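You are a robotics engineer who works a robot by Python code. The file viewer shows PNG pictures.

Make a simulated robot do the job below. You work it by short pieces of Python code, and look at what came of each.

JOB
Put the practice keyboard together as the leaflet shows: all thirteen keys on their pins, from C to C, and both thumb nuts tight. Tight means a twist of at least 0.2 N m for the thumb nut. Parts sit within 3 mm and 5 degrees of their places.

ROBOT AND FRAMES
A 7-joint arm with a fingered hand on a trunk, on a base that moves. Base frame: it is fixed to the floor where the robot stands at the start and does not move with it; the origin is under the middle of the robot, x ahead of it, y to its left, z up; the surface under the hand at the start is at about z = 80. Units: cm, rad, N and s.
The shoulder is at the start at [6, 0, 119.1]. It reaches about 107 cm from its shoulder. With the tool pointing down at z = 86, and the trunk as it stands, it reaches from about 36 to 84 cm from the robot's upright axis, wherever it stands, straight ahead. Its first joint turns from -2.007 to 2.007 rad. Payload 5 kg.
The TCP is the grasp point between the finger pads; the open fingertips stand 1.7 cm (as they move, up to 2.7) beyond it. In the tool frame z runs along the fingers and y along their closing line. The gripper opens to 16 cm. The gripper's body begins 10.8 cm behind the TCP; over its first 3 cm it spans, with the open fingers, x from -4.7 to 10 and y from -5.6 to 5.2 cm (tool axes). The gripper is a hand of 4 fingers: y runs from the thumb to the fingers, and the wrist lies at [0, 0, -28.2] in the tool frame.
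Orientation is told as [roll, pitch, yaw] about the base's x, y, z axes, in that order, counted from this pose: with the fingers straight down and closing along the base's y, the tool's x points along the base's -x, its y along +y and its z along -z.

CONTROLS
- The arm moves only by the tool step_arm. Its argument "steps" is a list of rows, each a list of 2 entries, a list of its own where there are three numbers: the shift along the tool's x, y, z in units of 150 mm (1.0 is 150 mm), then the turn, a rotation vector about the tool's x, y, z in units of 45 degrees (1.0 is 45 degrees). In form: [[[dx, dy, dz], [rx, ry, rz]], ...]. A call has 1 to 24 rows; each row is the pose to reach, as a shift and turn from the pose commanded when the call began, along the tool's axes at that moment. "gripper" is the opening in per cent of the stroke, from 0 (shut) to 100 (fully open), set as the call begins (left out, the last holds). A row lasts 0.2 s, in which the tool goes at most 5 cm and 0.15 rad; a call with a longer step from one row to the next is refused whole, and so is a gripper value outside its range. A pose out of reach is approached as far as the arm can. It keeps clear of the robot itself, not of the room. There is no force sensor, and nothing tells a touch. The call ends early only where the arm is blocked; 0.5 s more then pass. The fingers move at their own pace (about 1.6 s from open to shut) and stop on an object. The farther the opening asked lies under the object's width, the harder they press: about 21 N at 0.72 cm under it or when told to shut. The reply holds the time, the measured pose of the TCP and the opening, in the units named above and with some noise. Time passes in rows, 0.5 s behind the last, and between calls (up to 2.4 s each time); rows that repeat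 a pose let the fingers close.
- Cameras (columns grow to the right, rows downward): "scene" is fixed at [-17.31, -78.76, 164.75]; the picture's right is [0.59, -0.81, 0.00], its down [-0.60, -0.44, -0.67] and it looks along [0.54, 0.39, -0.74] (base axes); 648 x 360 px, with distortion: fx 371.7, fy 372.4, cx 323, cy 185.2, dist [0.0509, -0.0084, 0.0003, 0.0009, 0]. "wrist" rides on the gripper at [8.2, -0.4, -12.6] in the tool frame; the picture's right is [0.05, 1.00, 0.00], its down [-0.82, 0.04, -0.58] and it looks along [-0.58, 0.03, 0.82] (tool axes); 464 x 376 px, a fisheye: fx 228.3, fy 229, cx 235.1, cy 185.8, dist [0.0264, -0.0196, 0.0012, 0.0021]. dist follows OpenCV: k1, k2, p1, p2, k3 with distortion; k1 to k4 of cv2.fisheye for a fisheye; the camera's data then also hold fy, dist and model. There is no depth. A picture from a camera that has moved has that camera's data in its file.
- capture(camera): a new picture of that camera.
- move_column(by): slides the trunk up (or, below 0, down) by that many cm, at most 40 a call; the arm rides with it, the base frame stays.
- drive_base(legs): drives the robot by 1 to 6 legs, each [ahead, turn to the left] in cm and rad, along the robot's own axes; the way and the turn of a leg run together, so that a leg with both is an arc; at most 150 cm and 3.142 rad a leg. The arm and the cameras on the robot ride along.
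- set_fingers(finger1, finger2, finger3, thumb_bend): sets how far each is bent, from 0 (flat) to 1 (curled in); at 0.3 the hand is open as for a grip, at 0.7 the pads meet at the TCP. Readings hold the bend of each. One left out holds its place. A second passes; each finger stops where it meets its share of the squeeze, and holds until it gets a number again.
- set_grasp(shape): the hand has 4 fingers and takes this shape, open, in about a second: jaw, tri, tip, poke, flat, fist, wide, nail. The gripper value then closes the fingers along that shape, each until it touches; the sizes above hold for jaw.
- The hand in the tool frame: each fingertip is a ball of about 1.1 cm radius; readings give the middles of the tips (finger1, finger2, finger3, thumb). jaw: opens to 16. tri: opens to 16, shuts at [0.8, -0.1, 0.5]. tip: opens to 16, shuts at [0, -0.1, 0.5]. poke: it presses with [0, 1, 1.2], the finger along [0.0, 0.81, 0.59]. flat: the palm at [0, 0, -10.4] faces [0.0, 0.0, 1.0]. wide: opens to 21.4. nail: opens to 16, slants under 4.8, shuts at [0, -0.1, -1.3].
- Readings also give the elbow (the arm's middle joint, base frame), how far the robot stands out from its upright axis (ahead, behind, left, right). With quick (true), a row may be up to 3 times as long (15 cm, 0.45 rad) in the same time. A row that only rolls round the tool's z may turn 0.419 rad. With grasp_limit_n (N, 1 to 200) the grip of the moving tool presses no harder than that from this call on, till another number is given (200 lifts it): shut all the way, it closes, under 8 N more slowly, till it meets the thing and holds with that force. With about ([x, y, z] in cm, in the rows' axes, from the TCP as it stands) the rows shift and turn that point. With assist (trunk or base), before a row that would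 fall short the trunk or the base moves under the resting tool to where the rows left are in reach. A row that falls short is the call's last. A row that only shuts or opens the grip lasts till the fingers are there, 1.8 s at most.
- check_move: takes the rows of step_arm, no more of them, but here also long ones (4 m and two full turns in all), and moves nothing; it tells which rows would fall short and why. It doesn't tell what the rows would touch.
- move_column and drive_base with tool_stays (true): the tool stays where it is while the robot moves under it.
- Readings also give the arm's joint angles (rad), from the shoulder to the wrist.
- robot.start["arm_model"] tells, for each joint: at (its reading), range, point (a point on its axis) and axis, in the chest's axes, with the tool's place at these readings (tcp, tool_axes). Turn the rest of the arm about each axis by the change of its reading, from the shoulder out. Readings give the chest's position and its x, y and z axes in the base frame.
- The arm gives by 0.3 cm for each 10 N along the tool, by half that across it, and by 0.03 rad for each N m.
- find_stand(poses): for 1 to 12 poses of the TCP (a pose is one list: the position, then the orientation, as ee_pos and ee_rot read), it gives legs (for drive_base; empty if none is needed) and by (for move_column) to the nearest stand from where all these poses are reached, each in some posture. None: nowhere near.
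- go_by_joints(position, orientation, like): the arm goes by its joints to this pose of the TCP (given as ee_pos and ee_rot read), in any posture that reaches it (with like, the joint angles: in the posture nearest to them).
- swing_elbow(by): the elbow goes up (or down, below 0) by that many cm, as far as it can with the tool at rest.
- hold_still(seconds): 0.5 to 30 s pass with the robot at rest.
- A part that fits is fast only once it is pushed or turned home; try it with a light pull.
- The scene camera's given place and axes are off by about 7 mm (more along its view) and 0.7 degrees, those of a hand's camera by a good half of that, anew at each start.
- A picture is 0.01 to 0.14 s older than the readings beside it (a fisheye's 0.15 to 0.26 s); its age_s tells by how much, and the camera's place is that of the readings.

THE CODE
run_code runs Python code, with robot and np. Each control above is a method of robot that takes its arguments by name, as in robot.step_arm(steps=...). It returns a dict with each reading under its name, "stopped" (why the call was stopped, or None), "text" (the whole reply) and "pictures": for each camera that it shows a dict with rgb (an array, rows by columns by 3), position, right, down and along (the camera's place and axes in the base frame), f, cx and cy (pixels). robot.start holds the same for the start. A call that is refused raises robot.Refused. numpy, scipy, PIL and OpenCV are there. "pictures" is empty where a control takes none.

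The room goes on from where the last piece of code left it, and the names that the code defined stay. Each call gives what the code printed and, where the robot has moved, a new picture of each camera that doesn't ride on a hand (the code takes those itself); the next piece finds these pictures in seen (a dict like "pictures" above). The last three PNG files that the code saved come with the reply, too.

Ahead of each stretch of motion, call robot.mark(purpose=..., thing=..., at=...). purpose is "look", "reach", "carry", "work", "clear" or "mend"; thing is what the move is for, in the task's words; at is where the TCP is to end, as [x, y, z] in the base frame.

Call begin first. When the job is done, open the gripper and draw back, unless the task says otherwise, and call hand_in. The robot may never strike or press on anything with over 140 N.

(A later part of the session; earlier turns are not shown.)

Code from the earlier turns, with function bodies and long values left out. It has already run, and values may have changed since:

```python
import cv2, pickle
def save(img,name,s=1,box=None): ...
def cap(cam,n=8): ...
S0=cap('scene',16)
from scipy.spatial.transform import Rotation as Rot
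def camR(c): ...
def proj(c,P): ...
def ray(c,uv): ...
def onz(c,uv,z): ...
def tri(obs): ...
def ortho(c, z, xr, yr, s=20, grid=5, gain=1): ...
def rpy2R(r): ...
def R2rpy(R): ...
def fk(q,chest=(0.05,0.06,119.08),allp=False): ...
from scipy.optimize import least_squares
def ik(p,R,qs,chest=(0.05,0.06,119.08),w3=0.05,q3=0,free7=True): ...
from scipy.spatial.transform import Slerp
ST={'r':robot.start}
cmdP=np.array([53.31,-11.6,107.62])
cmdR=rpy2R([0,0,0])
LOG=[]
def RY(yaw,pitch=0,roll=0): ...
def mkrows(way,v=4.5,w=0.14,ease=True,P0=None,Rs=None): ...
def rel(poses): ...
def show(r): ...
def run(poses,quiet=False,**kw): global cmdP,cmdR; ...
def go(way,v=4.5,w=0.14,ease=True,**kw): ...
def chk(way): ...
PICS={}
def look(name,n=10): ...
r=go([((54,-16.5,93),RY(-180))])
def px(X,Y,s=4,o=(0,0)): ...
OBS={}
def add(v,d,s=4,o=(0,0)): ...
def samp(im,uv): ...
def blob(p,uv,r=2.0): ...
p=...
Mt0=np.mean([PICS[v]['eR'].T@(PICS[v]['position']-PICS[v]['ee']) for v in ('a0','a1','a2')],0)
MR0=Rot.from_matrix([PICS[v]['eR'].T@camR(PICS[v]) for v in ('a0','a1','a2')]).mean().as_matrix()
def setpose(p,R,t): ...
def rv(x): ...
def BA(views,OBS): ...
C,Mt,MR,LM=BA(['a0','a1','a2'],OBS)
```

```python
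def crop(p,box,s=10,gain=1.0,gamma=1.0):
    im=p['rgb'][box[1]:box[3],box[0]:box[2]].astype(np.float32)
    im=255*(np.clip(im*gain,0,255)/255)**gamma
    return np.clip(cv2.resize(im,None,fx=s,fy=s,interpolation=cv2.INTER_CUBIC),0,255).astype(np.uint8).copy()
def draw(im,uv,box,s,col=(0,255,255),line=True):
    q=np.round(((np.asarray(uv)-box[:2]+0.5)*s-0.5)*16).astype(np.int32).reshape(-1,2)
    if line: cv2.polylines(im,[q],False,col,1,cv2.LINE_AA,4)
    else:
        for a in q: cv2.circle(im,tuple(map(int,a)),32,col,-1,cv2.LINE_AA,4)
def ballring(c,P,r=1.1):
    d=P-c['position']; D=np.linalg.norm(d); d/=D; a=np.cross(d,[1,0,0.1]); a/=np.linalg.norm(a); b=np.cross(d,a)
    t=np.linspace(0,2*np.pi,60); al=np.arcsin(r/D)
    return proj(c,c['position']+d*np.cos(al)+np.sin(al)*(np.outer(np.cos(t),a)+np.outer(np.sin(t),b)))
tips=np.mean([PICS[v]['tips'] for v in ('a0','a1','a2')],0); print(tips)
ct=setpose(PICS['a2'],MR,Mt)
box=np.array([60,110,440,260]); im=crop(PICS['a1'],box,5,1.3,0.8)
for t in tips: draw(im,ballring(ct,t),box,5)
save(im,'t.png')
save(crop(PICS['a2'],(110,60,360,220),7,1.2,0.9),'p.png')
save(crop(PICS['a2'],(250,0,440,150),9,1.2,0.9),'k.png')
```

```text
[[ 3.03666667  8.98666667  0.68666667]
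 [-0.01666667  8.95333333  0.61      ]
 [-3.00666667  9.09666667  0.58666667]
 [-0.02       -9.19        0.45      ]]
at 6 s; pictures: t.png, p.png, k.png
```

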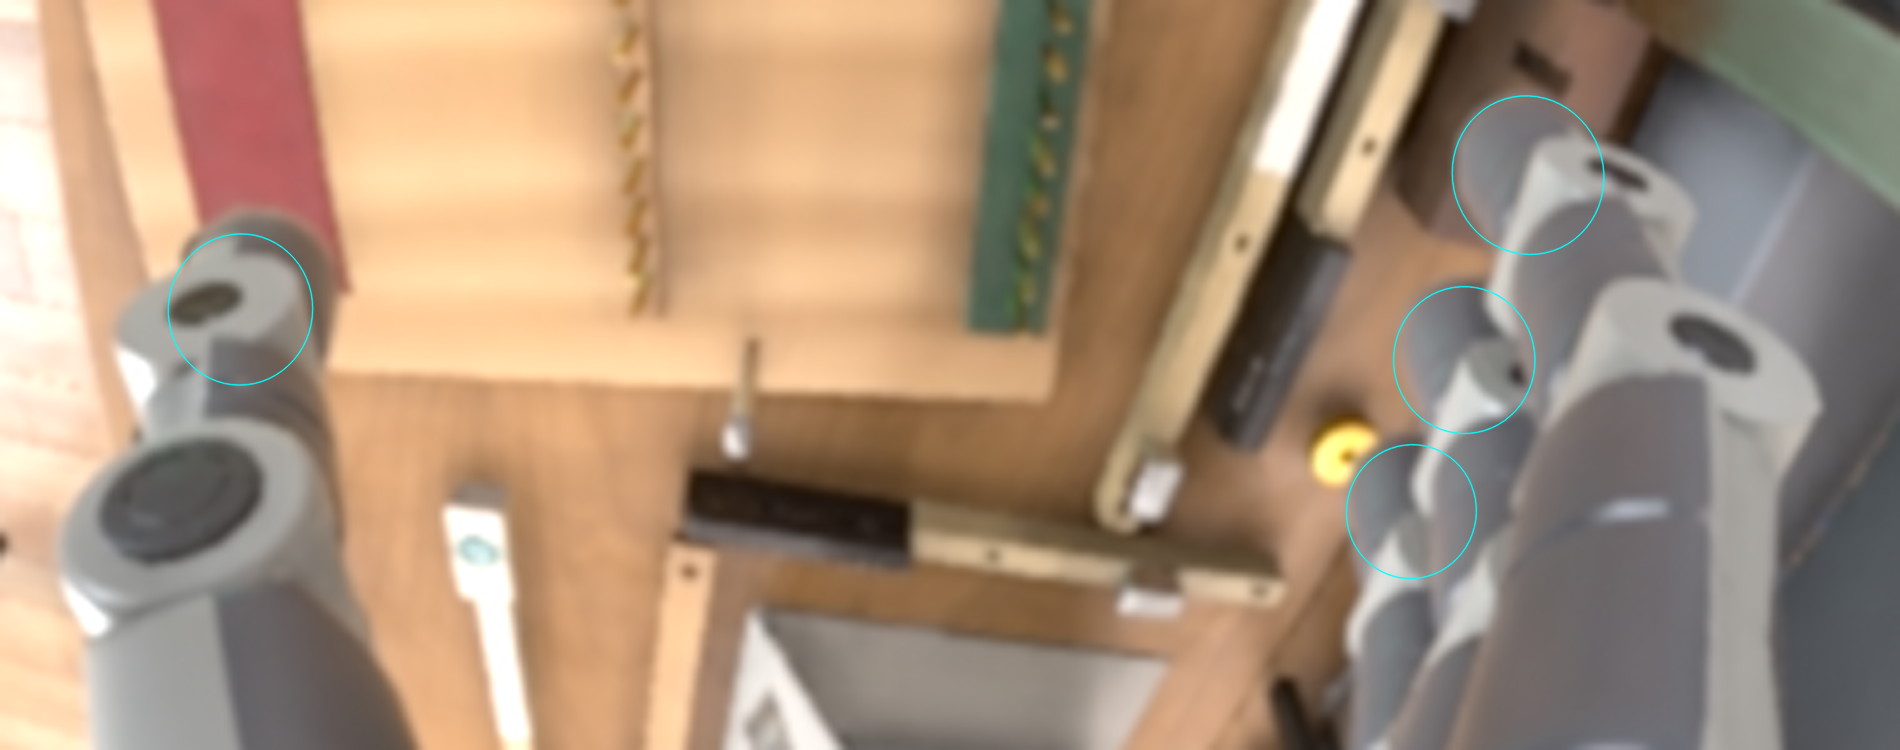

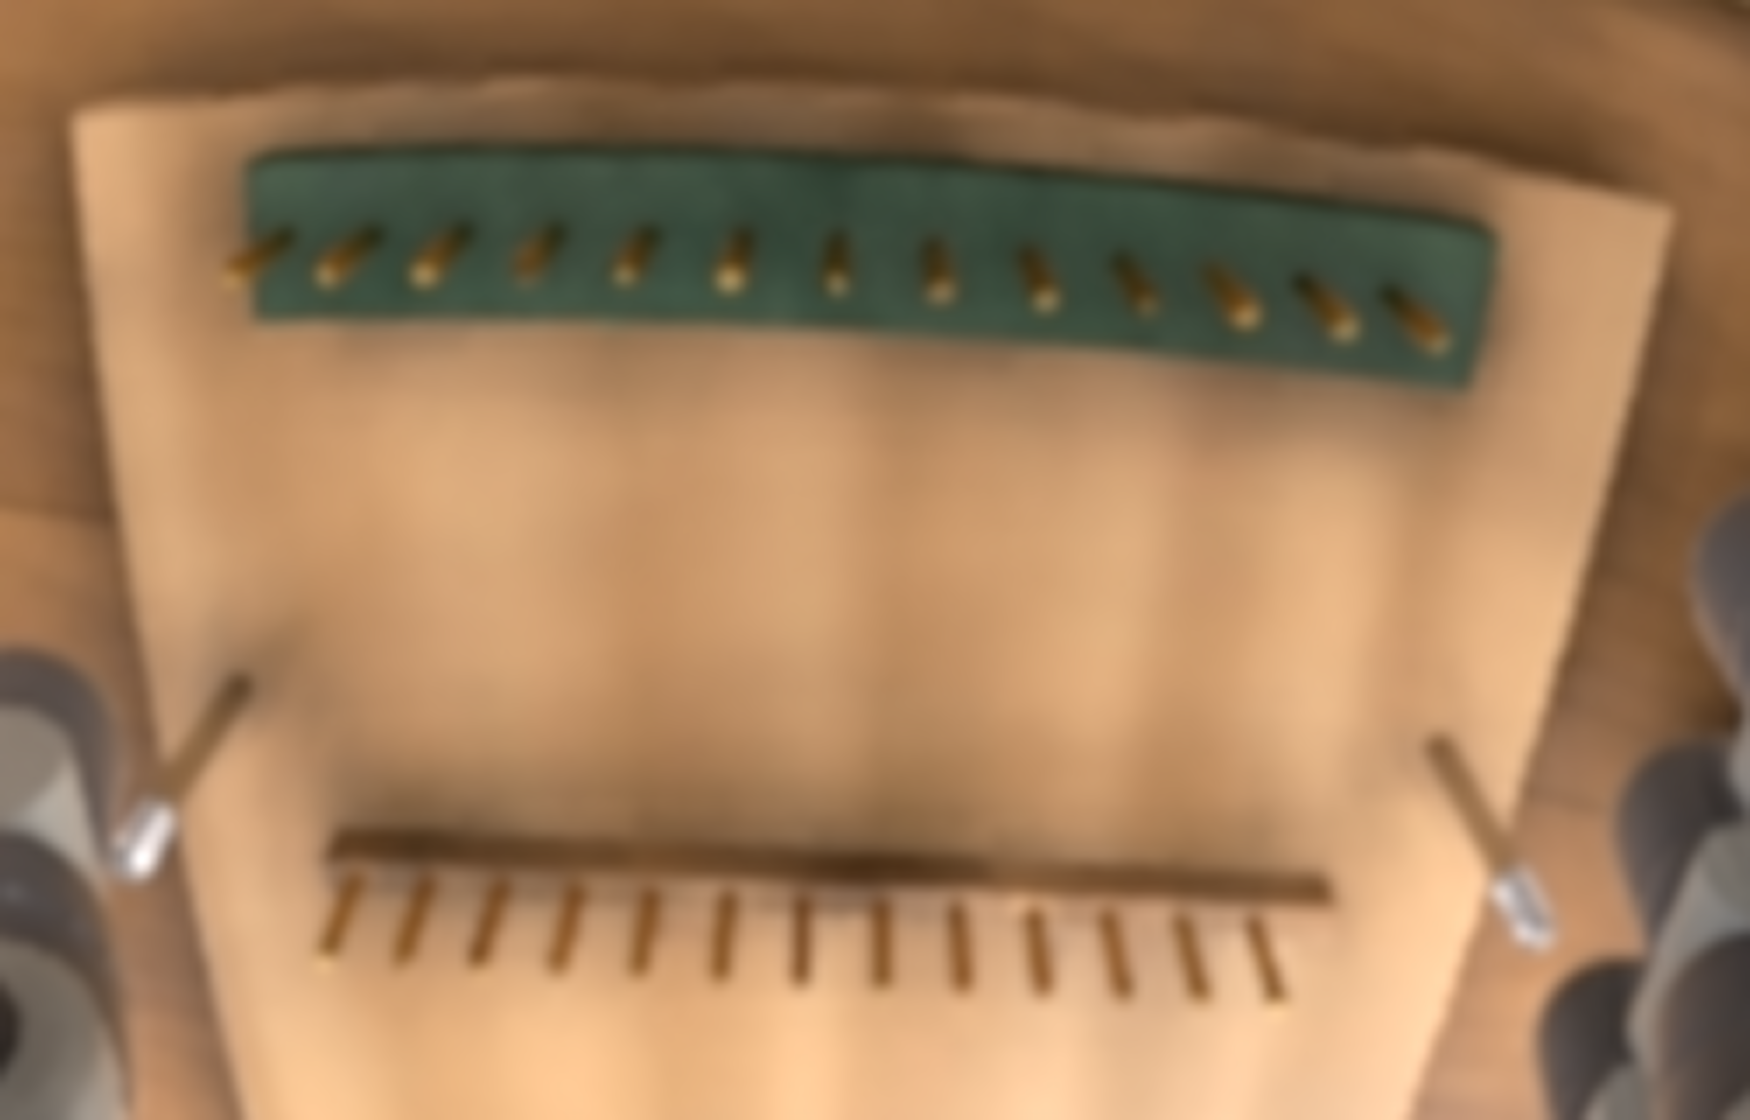

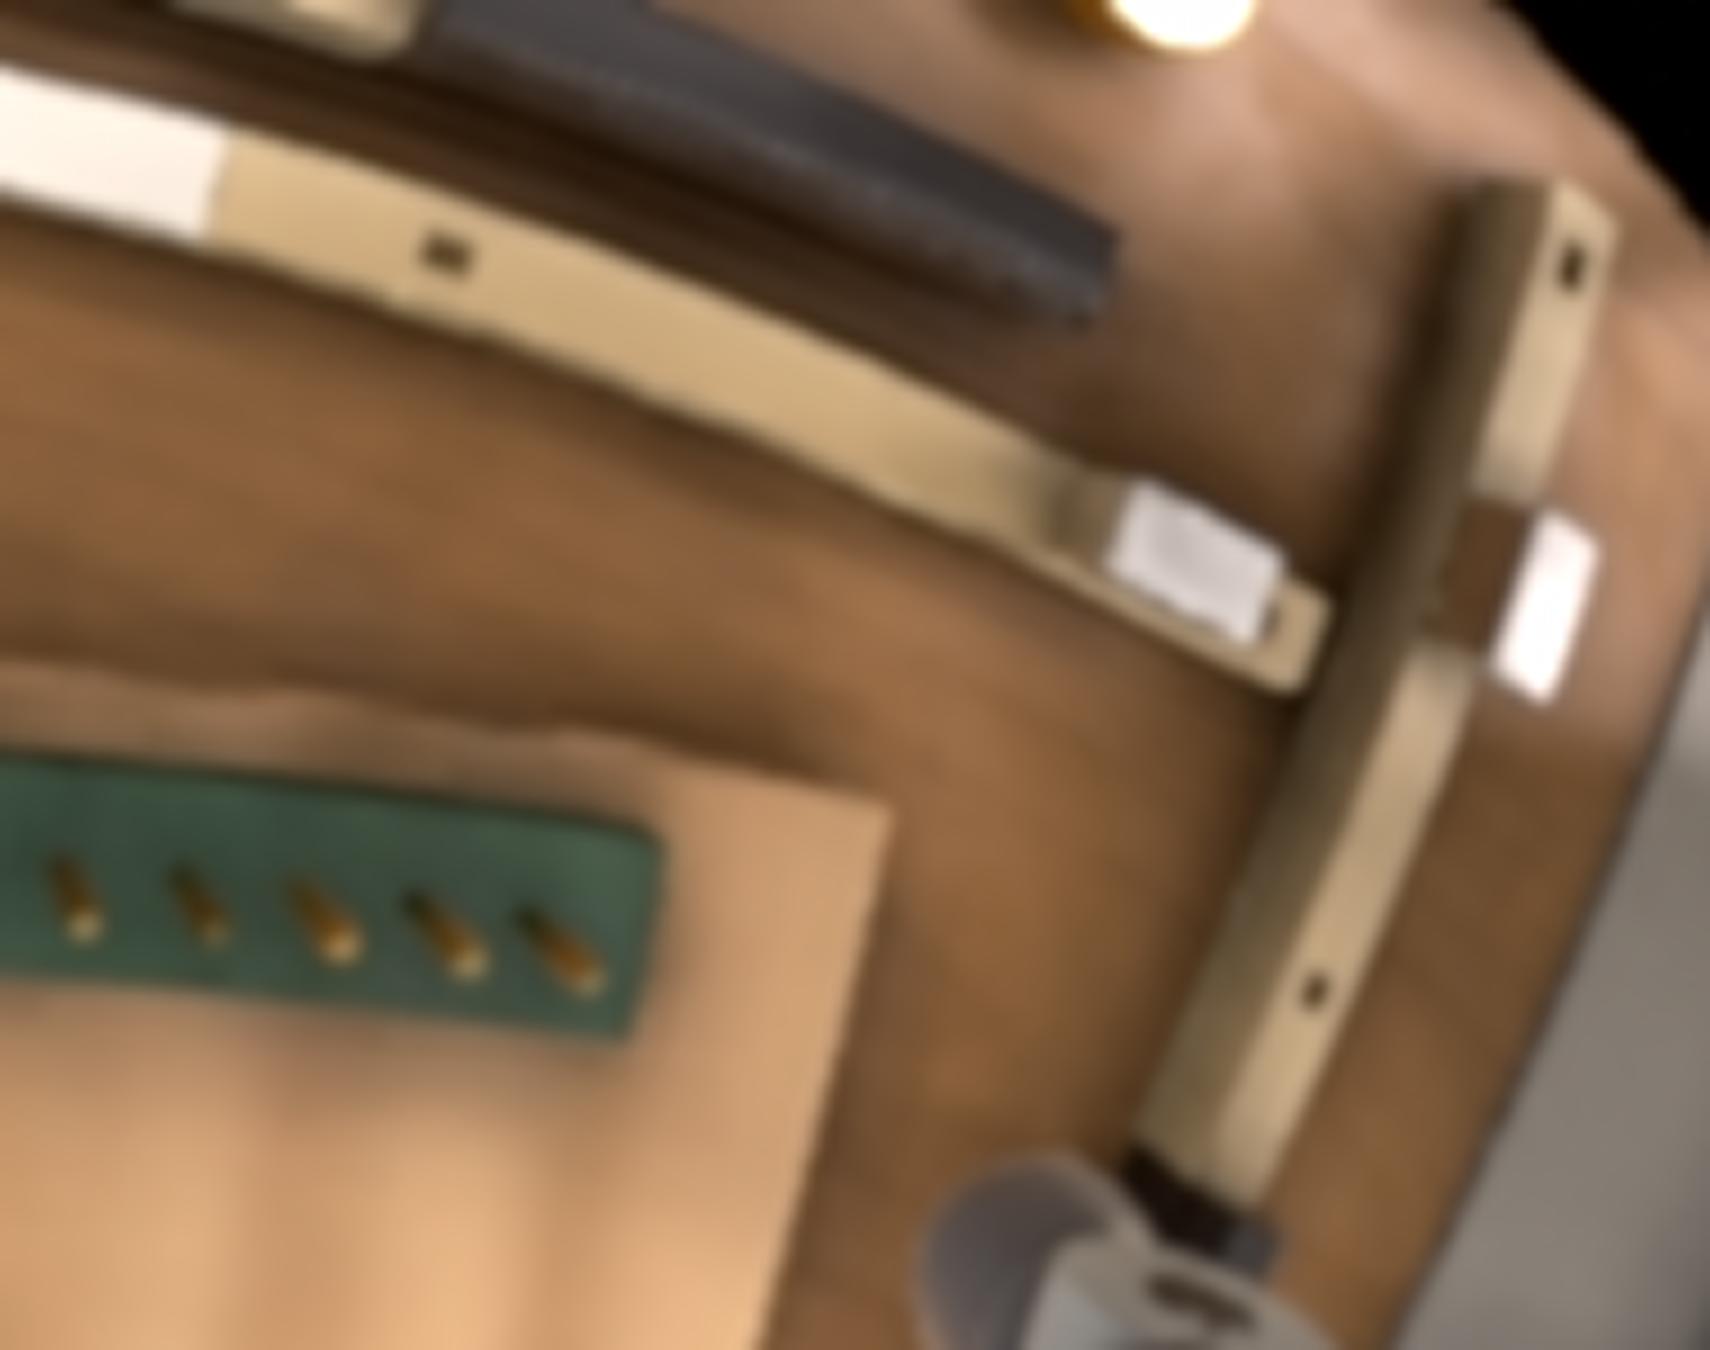

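```python
from scipy.ndimage import spline_filter, map_coordinates, gaussian_filter1d
def prep(p):
    if '_sf' not in p: p['_sf']=[spline_filter(p['rgb'][...,k].astype(float),3,mode='mirror') for k in range(3)]
    return p['_sf']
def sampc(p,uv):
    sf=prep(p); sh=uv.shape[:-1]; u=uv.reshape(-1,2)
    return np.stack([map_coordinates(s,[u[:,1],u[:,0]],order=3,mode='mirror',prefilter=False) for s in sf],-1).reshape(sh+(3,))
def measure(c,P,T,kind='e',rng=2.0,thr=4,along=1.0):
    """P: points (n,3), T: tangents; returns uv found, normals, strength. kind e: edge, +/-: brighter/darker along normal, r: dark ridge, b: bright ridge"""
    uv=proj(c,P); t=proj(c,P+0.01*T)-uv; t/=np.linalg.norm(t,axis=1)[:,None]; n=np.stack([-t[:,1],t[:,0]],1)
    s=np.arange(-rng-2.5,rng+2.51,0.125); a=np.array([-along,0,along])
    I=sampc(c,uv[:,None,None,:]+s[None,:,None,None]*n[:,None,None,:]+a[None,None,:,None]*t[:,None,None,:]).mean(2)
    if kind in 'e+-':
        G=gaussian_filter1d(I,3,axis=1,order=1)*8
        sc=np.linalg.norm(G,axis=2)/1.732 if kind=='e' else G.mean(2)*(1 if kind=='+' else -1)
    else:
        G=gaussian_filter1d(I,6,axis=1,order=2,mode='nearest')*64
        sc=G.mean(2) if kind=='r' else (-G.mean(2) if kind=='b' else -(G[...,0]-G[...,2]))
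    m=np.abs(s)<=rng; sc2=np.where(m,sc,-1e9); j=sc2.argmax(1); i=np.arange(len(j))
    y0,y1,y2=sc[i,j-1],sc[i,j],sc[i,j+1]; off=s[j]+0.125*np.clip(0.5*(y0-y2)/(y0-2*y1+y2-1e-9),-1,1)
    h,w=c['rgb'].shape[:2]
    ok=(y1>thr)&(np.abs(s[j])<rng-0.06)&(uv[:,0]>2)&(uv[:,0]<w-3)&(uv[:,1]>2)&(uv[:,1]<h-3)
    if c['model']=='fisheye': ok&=np.hypot(uv[:,0]-c['cx'],uv[:,1]-c['cy'])<250
    return uv+off[:,None]*n,n,ok,off,y1
def Rz(a): return Rot.from_euler('z',a).as_matrix()
# first numbers for the pins from a2 alone
bt=[(237,272),(329,271),(424,271),(526,272),(625,272),(730,277),(837,283),(939,289),(1044,296),(1146,303),(1246,314),(1345,326),(1436,338)]
bb=[(285,238),(372,236),(459,235),(550,233),(644,235),(740,236),(837,238),(935,243),(1030,253),(1123,262),(1214,270),(1303,280),(1391,291)]
mt=[(327,958),(404,962),(481,962),(560,968),(640,971),(720,977),(801,982),(882,985),(963,990),(1044,992),(1122,994),(1200,997),(1276,999)]
mb=[(355,878),(428,880),(501,882),(576,886),(651,892),(727,895),(803,898),(882,902),(959,906),(1035,911),(1110,914),(1185,917),(1256,920)]
for nm,T,B,z in (('back',bt,bb,82.0),('bal',mt,mb,82.0)):
    b=onz(C['a2'],[px(*a,7,(110,60)) for a in B],z)
    print(nm,np.round(b[:,0],2),np.round(b[:,1],2))
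    for zt in (83.5,84,84.5):
        t=onz(C['a2'],[px(*a,7,(110,60)) for a in T],zt); print(zt,np.round(t[:,0].mean(),2),np.round(t[:,1],2))
save(ortho(C['a1'],82.0,(40,74),(-40,0),36,grid=2),'o.png')
save(ortho(C['a0'],82.0,(40,74),(-40,0),36,grid=2),'o2.png')
```

```text
back [56.83 56.83 56.84 56.88 56.88 56.91 56.96 56.98 56.94 56.94 56.97 56.98
 57.  ] [ -7.39  -8.79 -10.14 -11.52 -12.92 -14.33 -15.75 -17.17 -18.57 -19.96
 -21.33 -22.71 -24.12]
83.5 56.68 [ -7.16  -8.58  -9.99 -11.46 -12.86 -14.32 -15.8  -17.2  -18.66 -20.1
 -21.54 -23.01 -24.42]
84 56.81 [ -7.37  -8.75 -10.13 -11.57 -12.93 -14.36 -15.8  -17.18 -18.6  -20.
 -21.41 -22.85 -24.22]
84.5 56.94 [ -7.57  -8.92 -10.27 -11.67 -13.   -14.4  -15.81 -17.15 -18.54 -19.91
 -21.29 -22.69 -24.03]
bal [45.   45.05 45.1  45.1  45.06 45.09 45.11 45.12 45.12 45.1  45.12 45.14
 45.16] [ -7.42  -8.84 -10.23 -11.63 -13.01 -14.39 -15.77 -17.21 -18.61 -20.01
 -21.4  -22.82 -24.18]
83.5 44.4 [ -7.19  -8.66 -10.1  -11.53 -12.97 -14.39 -15.82 -17.25 -18.69 -20.14
 -21.55 -22.98 -24.41]
84 44.81 [ -7.39  -8.82 -10.23 -11.63 -13.04 -14.43 -15.83 -17.22 -18.63 -20.04
 -21.42 -22.82 -24.22]
84.5 45.22 [ -7.59  -8.99 -10.37 -11.74 -13.11 -14.46 -15.83 -17.19 -18.57 -19.95
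 -21.29 -22.66 -24.03]
at 6 s; pictures: o.png, o2.png
```

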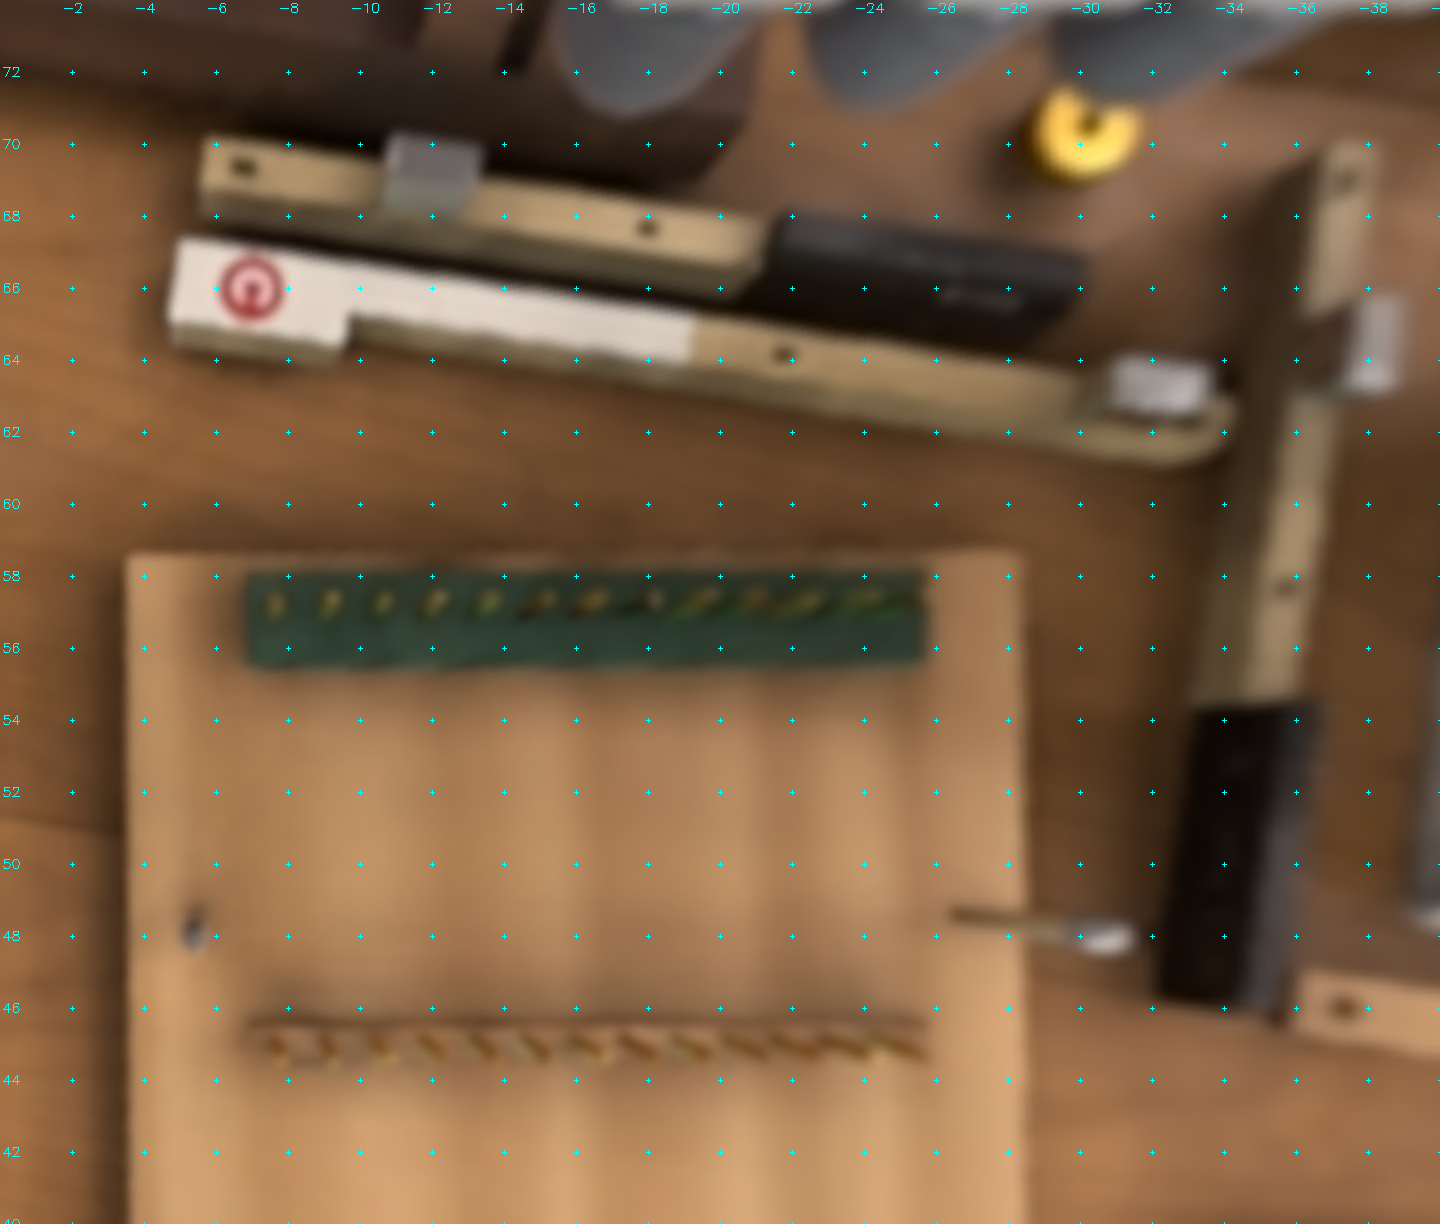

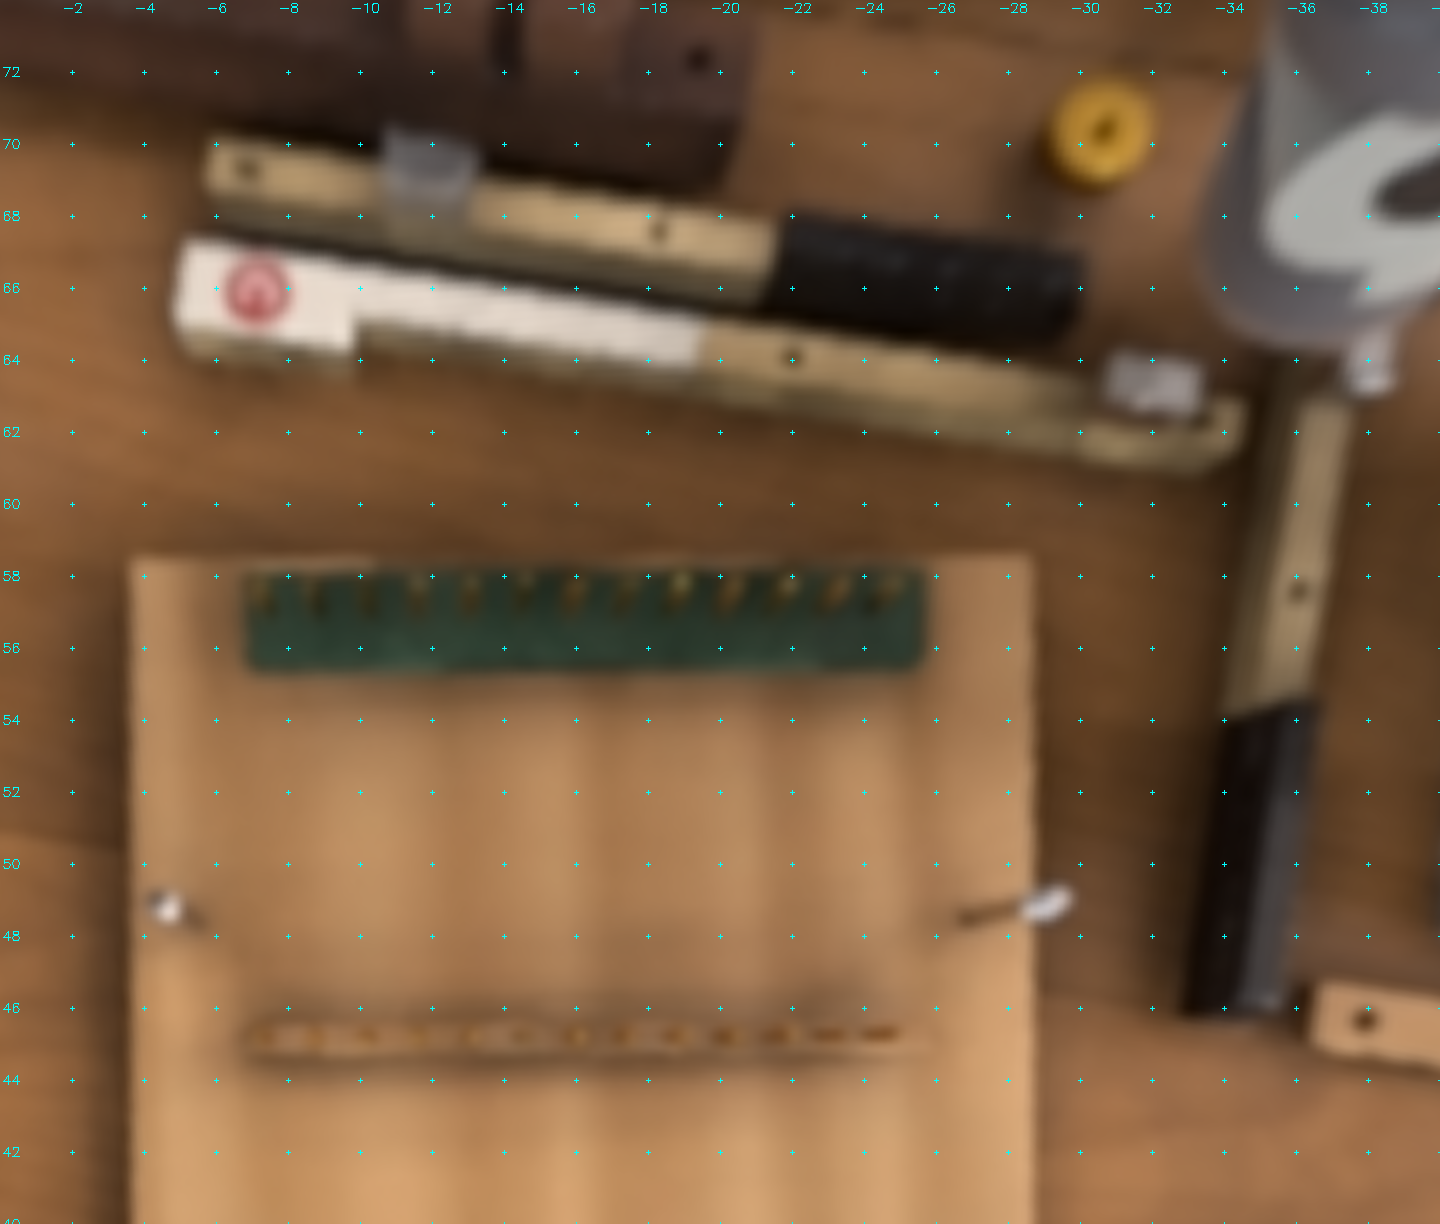

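```python
FP=dict(x=45.1,y=-16.3,a=0.005,z=81.0,uF=-19.7,uB=13.8,hw=12.7,r0=-16.6,r1=-11.0,rw=9.35,rh=0.1,g0=10.45,g1=13.05,gw=9.35,gh=1.0,bu=0.4,bh=1.0,v0=8.9,pitch=1.4,ub=11.8,us=3.45,vs=10.9,ud=-14.4)
def frame_segs(F):
    S=[]; f=F
    def e(n,a,b,k='e',N=16): S.append((n,np.array(a,float),np.array(b,float),k,N))
    e('bL',(f['uF']+1,f['hw'],0),(f['uB']-1,f['hw'],0),N=24); e('bR',(f['uF']+1,-f['hw'],0),(f['uB']-1,-f['hw'],0),N=24)
    e('bB',(f['uB'],-12,0),(f['uB'],12,0)); e('bF',(f['uF'],-12,0),(f['uF'],12,0))
    e('rF',(f['r0'],-8.8,f['rh']),(f['r0'],8.8,f['rh'])); e('rB',(f['r1'],-8.8,f['rh']),(f['r1'],8.8,f['rh']))
    e('rL',(f['r0']+.6,f['rw'],f['rh']),(f['r1']-.6,f['rw'],f['rh']),N=6); e('rR',(f['r0']+.6,-f['rw'],f['rh']),(f['r1']-.6,-f['rw'],f['rh']),N=6)
    e('gF',(f['g0'],-8.8,f['gh']),(f['g0'],8.8,f['gh'])); e('gB',(f['g1'],-8.8,f['gh']),(f['g1'],8.8,f['gh']))
    e('gF0',(f['g0'],-8.8,0),(f['g0'],8.8,0)); e('gB0',(f['g1'],-8.8,0),(f['g1'],8.8,0))
    e('gL',(f['g0']+.4,f['gw'],f['gh']),(f['g0']+.7,f['gw'],f['gh']),N=2); e('gR',(f['g0']+.4,-f['gw'],f['gh']),(f['g1']-.4,-f['gw'],f['gh']),N=4)
    e('aB',(f['bu'],-8.8,f['bh']),(f['bu'],8.8,f['bh'])); e('aB0',(f['bu'],-8.8,0),(f['bu'],8.8,0))
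    for i in range(13):
        v=f['v0']-i*f['pitch']; e('p%d'%i,(0,v,1.7),(0,v,2.7),'r',3); e('q%d'%i,(f['ub'],v,1.8),(f['ub'],v,2.8),'y',2)
    e('sL',(f['us'],f['vs'],0.6),(f['us'],f['vs'],3.2),'r',6); e('sR',(f['us'],-f['vs'],0.6),(f['us'],-f['vs'],3.2),'r',6)
    e('dL',(f['ud'],f['vs'],0.5),(f['ud'],f['vs'],2.0),'r',4); e('dR',(f['ud'],-f['vs'],0.5),(f['ud'],-f['vs'],2.0),'r',4)
    R=Rz(f['a']); o=np.array([f['x'],f['y'],f['z']]); out={}
    for n,a,b,k,N in S:
        P=(a+np.linspace(0,1,N)[:,None]*(b-a))@R.T+o; out[n]=(P,np.tile(R@(b-a)/np.linalg.norm(b-a),(N,1)),k)
    return out
def fingermask(c,P,rad=1.7):
    if 'tP' not in c: return np.ones(len(P),bool)
    uv=proj(c,P); m=c.get('mask'); 
    if m is None: return np.ones(len(P),bool)
    u=np.clip(np.round(uv).astype(int),0,[463,375]); return m[u[:,1],u[:,0]]==0
mopen=np.zeros((376,464),np.uint8)
cv2.fillPoly(mopen,[np.int32(np.array([(370,620),(440,585),(530,620),(560,880),(720,1290),(1200,1240),(1290,820),(1390,520),(1480,490),(1640,590),(1730,760),(1856,1400),(1856,1504),(0,1504),(280,1200),(260,850)])/4)],1)
for v in ('a0','a1','a2'): PICS[v]['mask']=mopen
pins=['p%d'%i for i in range(13)]; qins=['q%d'%i for i in range(13)]
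VIS={'a0':['bL','bR','gF0','gR','gL'],'a1':['bL','bR','bF','rF','rB','rL','gF0','gR','sR','dL','bB'],'a2':['bL','bR','rF','rB','rL','rR','gF','gB0','gL','gR','aB','aB0','sL','sR','dL','dR']+pins+qins,'S':['bL','bB','rF','rB','rL','rR','sL','sR','dL','dR','gF0']+pins}
def fitall(views,VIS,OBS,FP,x0=None,it=3):
    global Mt,MR
    names=[k for k in OBS if k[0] in 'hot' and len([v for v in OBS[k] if v in views+['S']])>=2]
    fk_=list(FP); nv=len(views); nf=len(fk_); F0=np.array([FP[k] for k in fk_])
    def cams(x):
        C={}; Mt=Mt0+x[0:3]; MR=MR0@rv(x[3:6])
        C['S']=setpose(S0,camR(S0)@rv(x[9:12]),S0['position']+x[6:9])
        for i,v in enumerate(views):
            d=x[12+6*i:18+6*i]; p=PICS[v]; R=rv(d[3:])@p['eR']; t=(p['ee']+p['position']-p['eR']@Mt0)/2+d[:3]
            C[v]=setpose(p,R@MR,t+R@Mt); C[v]['tP']=t; C[v]['tR']=R
        return C,Mt,MR
    idx={v:[i for i,k in enumerate(names) if v in OBS[k]] for v in views+['S']}
    uvs={v:np.array([OBS[names[i]][v] for i in idx[v]]) for v in idx}
    X0=np.array([tri([(C[v],uv) for v,uv in OBS[k].items() if v in C])[0] for k in names])
    x=np.r_[np.zeros(12+6*nv),F0,X0.ravel()]
    x[:3]=Mt-Mt0; x[3:6]=Rot.from_matrix(MR0.T@MR).as_rotvec(); x[6:9]=C['S']['position']-S0['position']; x[9:12]=Rot.from_matrix(camR(S0).T@camR(C['S'])).as_rotvec()
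    for i,v in enumerate(views):
        p=PICS[v]; x[12+6*i:15+6*i]=C[v]['tP']-(p['ee']+p['position']-p['eR']@Mt0)/2; x[15+6*i:18+6*i]=Rot.from_matrix(C[v]['tR']@p['eR'].T).as_rotvec()
    o=12+6*nv
    for k in range(it):
        Cc,_,_=cams(x); G=frame_segs(dict(zip(fk_,x[o:o+nf]))); Ms={}
        for v in VIS:
            prep(PICS[v]); Cc[v]['_sf']=PICS[v]['_sf']; L=[]
            for n in VIS[v]:
                uv,nr,ok,off,st=measure(Cc[v],G[n][0],G[n][1],G[n][2],rng=1.8 if k==0 else 1.2,thr=2 if G[n][2]!='e' else 4,along=0.7)
                ok&=fingermask(Cc[v],G[n][0]); L.append((uv,nr,ok))
            Ms[v]=[np.concatenate(a) for a in zip(*L)]
        def f(x,det=False):
            Cc,_,_=cams(x); G=frame_segs(dict(zip(fk_,x[o:o+nf]))); X=x[o+nf:].reshape(-1,3); res=[]; D={}
            for v in VIS:
                P=np.concatenate([G[n][0] for n in VIS[v]]); uv,nr,ok=Ms[v]; e=((proj(Cc[v],P)-uv)*nr).sum(1); res.append(e[ok]/0.3)
                if det:
                    j=0; s=''
                    for n in VIS[v]:
                        N=len(G[n][0]); ee=e[j:j+N][ok[j:j+N]]; j+=N
                        if len(ee): s+=' %s %.2f/%.2f(%d)'%(n,ee.mean(),ee.std(),len(ee))
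                    print(v,s)
            res+=[((proj(Cc[v],X[idx[v]])-uvs[v])/0.25).ravel() for v in idx if len(idx[v])]
            res+=[x[0:3]/0.25,x[3:6]/0.005,x[6:9]/0.7,x[9:12]/0.01,(x[12:o].reshape(-1,6)/np.array([.05,.05,.05,.003,.003,.009])).ravel(),(x[o:o+nf]-F0)/np.array([0.02 if k=='rh' else 0.5 for k in fk_])]
            return np.concatenate(res)
        s=least_squares(f,x,loss='soft_l1',x_scale='jac',max_nfev=15); x=s.x
    f(x,True); Cc,Mt,MR=cams(x); sd=np.sqrt(np.diag(np.linalg.inv(s.jac.T@s.jac)))
    print('mount',np.round(Mt,3),np.round(np.degrees(x[3:6]),2),'sd',np.round(sd[:3],3),np.round(np.degrees(sd[3:6]),2)); print('scene',np.round(x[6:9],2),np.round(np.degrees(x[9:12]),2))
    for i,v in enumerate(views): print(v,np.round(x[12+6*i:15+6*i],3),np.round(np.degrees(x[15+6*i:18+6*i]),2))
    F=dict(zip(fk_,x[o:o+nf])); print({k:(round(float(F[k]),3),round(float(sd[o+i]),3)) for i,k in enumerate(fk_)})
    return Cc,F,dict(zip(names,x[o+nf:].reshape(-1,3)))
C,FP,LM=fitall(['a0','a1','a2'],VIS,OBS,FP)
for k in LM: print(k,np.round(LM[k],2),end='; ')
G=frame_segs(FP); box=np.array([110,60,360,280]); im=crop(PICS['a2'],box,6)
for n in VIS['a2']: draw(im,proj(C['a2'],G[n][0]),box,6,line=False)
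save(im,'p.png')
```

```text
a0  bL 0.07/0.06(16) bR -0.04/0.12(16) gF0 -0.04/0.21(16) gR -0.01/0.07(4) gL -0.14/0.14(2)
a1  bL 0.00/0.08(24) bR 0.00/0.16(17) bF 0.01/0.09(13) rF -0.04/0.06(13) rB 0.07/0.11(13) rL -0.12/0.07(6) gF0 -0.01/0.35(16) gR 0.14/0.13(4) sR 0.28/0.26(5) dL -0.03/0.11(4) bB 0.06/0.20(14)
a2  bL 0.05/0.29(19) bR 0.04/0.25(24) rF 0.08/0.12(16) rB -0.11/0.22(16) rL 0.08/0.07(6) rR 0.04/0.06(6) gF 0.01/0.10(16) gB0 -0.01/0.17(16) gL 0.24/0.24(2) gR -0.06/0.20(4) aB 0.00/0.20(16) aB0 0.00/0.14(16) sL 0.31/0.35(6) sR 0.22/0.53(6) dL -0.14/0.08(4) dR 0.02/0.06(4) p0 0.01/0.14(3) p1 0.03/0.10(3) p2 -0.17/0.02(3) p3 0.08/0.02(3) p4 0.03/0.05(3) p5 0.01/0.06(3) p6 -0.13/0.10(3) p7 0.05/0.02(3) p8 -0.06/0.11(3) p9 -0.03/0.04(3) p10 -0.01/0.06(3) p11 0.02/0.04(3) p12 0.03/0.05(3) q0 0.42/0.13(2) q1 0.24/0.03(2) q2 0.02/0.10(2) q3 -0.23/0.00(2) q4 -0.20/0.03(2) q5 -0.07/0.07(2) q6 -0.01/0.01(2) q7 0.15/0.02(2) q8 0.08/0.03(2) q9 -0.06/0.05(2) q10 -0.04/0.03(2) q11 0.24/0.01(2) q12 -0.02/0.07(2)
S  bL -0.13/0.13(24) bB -0.37/0.47(16) rF -0.02/0.08(16) rB 0.02/0.07(16) rL 0.21/0.06(6) rR -0.02/0.18(6) sL 0.06/0.09(4) sR 0.03/0.02(6) dL 0.13/0.17(4) dR -0.00/0.14(4) gF0 0.03/0.09(16) p0 -0.03/0.09(3) p1 0.05/0.13(3) p2 -0.02/0.12(3) p3 0.01/0.06(3) p4 0.09/0.07(3) p5 -0.07/0.06(3) p6 -0.06/0.06(3) p7 -0.07/0.02(3) p8 -0.01/0.05(3) p9 0.00/0.09(3) p10 -0.03/0.04(3) p11 0.18/0.02(3) p12 0.01/0.03(3)
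mount [  8.355  -0.343 -12.415] [-0.05  0.12 -0.05] sd [0.06  0.064 0.219] [0.1  0.18 0.23]
scene [-0.31 -0.2   0.3 ] [-0.07  0.23  0.63]
a0 [-0.024 -0.015 -0.023] [-0.13 -0.   -0.46]
a1 [ 0.047 -0.004  0.013] [-0.02 -0.07  0.27]
a2 [-0.013  0.021  0.007] [-0.07  0.01  0.81]
{'x': (45.242, 0.064), 'y': (-16.334, 0.06), 'a': (0.005, 0.006), 'z': (81.018, 0.248), 'uF': (-19.749, 0.091), 'uB': (13.757, 0.066), 'hw': (12.846, 0.051), 'r0': (-16.774, 0.076), 'r1': (-11.013, 0.056), 'rw': (9.426, 0.039), 'rh': (0.109, 0.02), 'g0': (10.396, 0.054), 'g1': (12.972, 0.062), 'gw': (9.46, 0.049), 'gh': (1.097, 0.081), 'bu': (0.362, 0.039), 'bh': (1.081, 0.028), 'v0': (8.798, 0.041), 'pitch': (1.382, 0.006), 'ub': (11.784, 0.054), 'us': (3.291, 0.04), 'vs': (10.934, 0.046), 'ud': (-14.461, 0.077)}
hC [ 64.66 -22.27  80.97]; hK2 [ 58.01 -36.76  80.96]; oK2 [ 69.67 -38.56  80.91]; tE [51.67  4.93 81.06]; tF [57.83  6.43 80.92]; tA [44.37  7.54 80.99]; hE [53.09 20.28 81.01]; hA [46.82 22.68 81.02]; hD [41.29 17.05 80.97]; hK1 [ 68.5  -18.53  80.58]; oK1 [69.8  -6.76 81.33]; tC [66.4  -6.99 81.18]; tG [ 37.14 -38.02  81.07]; hR1 [ 45.78 -39.18  80.21]; hR2 [ 42.51 -60.82  80.19]; hN1 [ 71.34 -31.26  80.78]; hG [ 36.5  -53.44  81.03]; hW1f [74.8  -1.62 83.02]; hN2 [34.84  6.11 80.85]; tB [71.27  5.8  81.17]; tD [43.49 32.17 81.16]; hW2b [34.39 12.92 82.55]; hW2f [37.75 30.6  82.97];
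at 6 s; pictures: p.png
```

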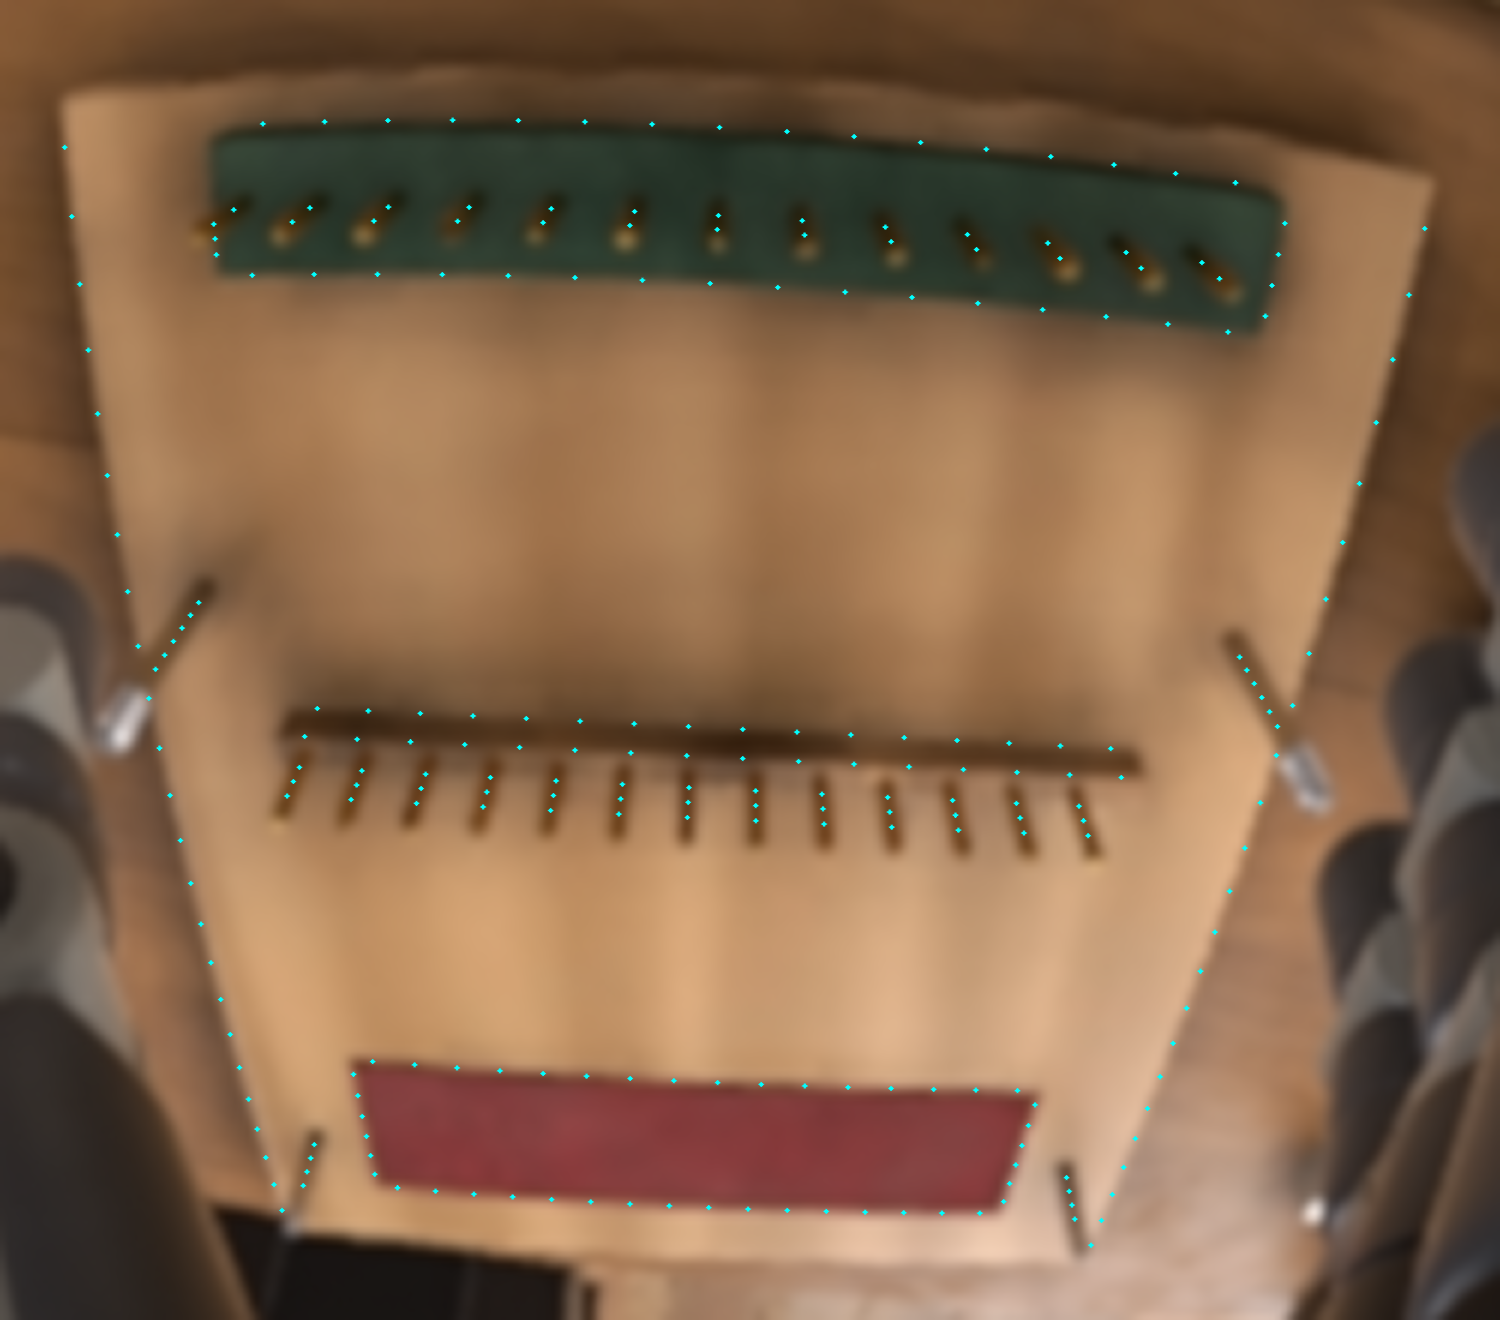

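```python
print('leaf BL',tri([(C['a0'],px(322,297)),(C['a1'],px(843,930)),(C['S'],(352.3,188))]))
print('leaf base back',tri([(C['a0'],px(353,632)),(C['a1'],px(1172,968))]))
# left edge of the leaflet: planes through the edge from several cameras
def plane(c,a,b):
    n=np.cross(ray(c,a),ray(c,b)); n/=np.linalg.norm(n); return n,n@c['position']
pl=[plane(C['S'],(352.3,188),(393.5,94.5)),plane(C['a1'],px(843,930),px(1050,1255)),plane(C['a0'],px(322,297),px(40,890))]
for z in (80,85,90,95,100,105):
    A=np.array([n[:2] for n,d in pl]); b=np.array([d-n[2]*z for n,d in pl]); s=np.linalg.lstsq(A,b,rcond=None); print(z,np.round(s[0],2),np.round(A@s[0]-b,2))
n,d=pl[1]; r_=ray(C['S'],(393.5,94.5)); t=(d-n@C['S']['position'])/(n@r_); print('TL',C['S']['position']+t*r_)
print('leaf BR',onz(C['S'],(480,275),79.5))
# monitor post
print('post top',tri([(C['a0'],px(699,930,3)),(C['S'],px(980,113,3))]))
save(ortho(C['a0'],81.0,(56,82),(-42,8),36,grid=2,gain=1.2),'o2.png')
save(ortho(C['a1'],81.0,(56,82),(-42,8),36,grid=2,gain=1.2),'o1.png')
save(ortho(C['a2'],81.0,(56,72),(-42,8),36,grid=2,gain=1.2),'o3.png')
```

```text
leaf BL (array([ 48.39590177, -42.15156455,  79.56547515]), [0.083, 0.042, 0.118])
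leaf base back (array([ 67.32826784, -44.88079612,  79.32095733]), [0.072, 0.072])
80 [ 48.67 -42.24] [-0.01 -0.03  0.03]
85 [ 51.54 -42.62] [-0.02 -0.06  0.07]
90 [ 54.41 -43.  ] [-0.03 -0.1   0.1 ]
95 [ 57.28 -43.38] [-0.04 -0.13  0.14]
100 [ 60.16 -43.76] [-0.05 -0.17  0.17]
105 [ 63.03 -44.14] [-0.06 -0.2   0.21]
TL [ 63.23413585 -44.30881443 105.69895498]
leaf BR [ 42.58660444 -83.82969036  79.5       ]
post top (array([ 79.10949164, -10.72944781, 105.18638213]), [0.265, 0.265])
at 6 s; pictures: o2.png, o1.png, o3.png
```

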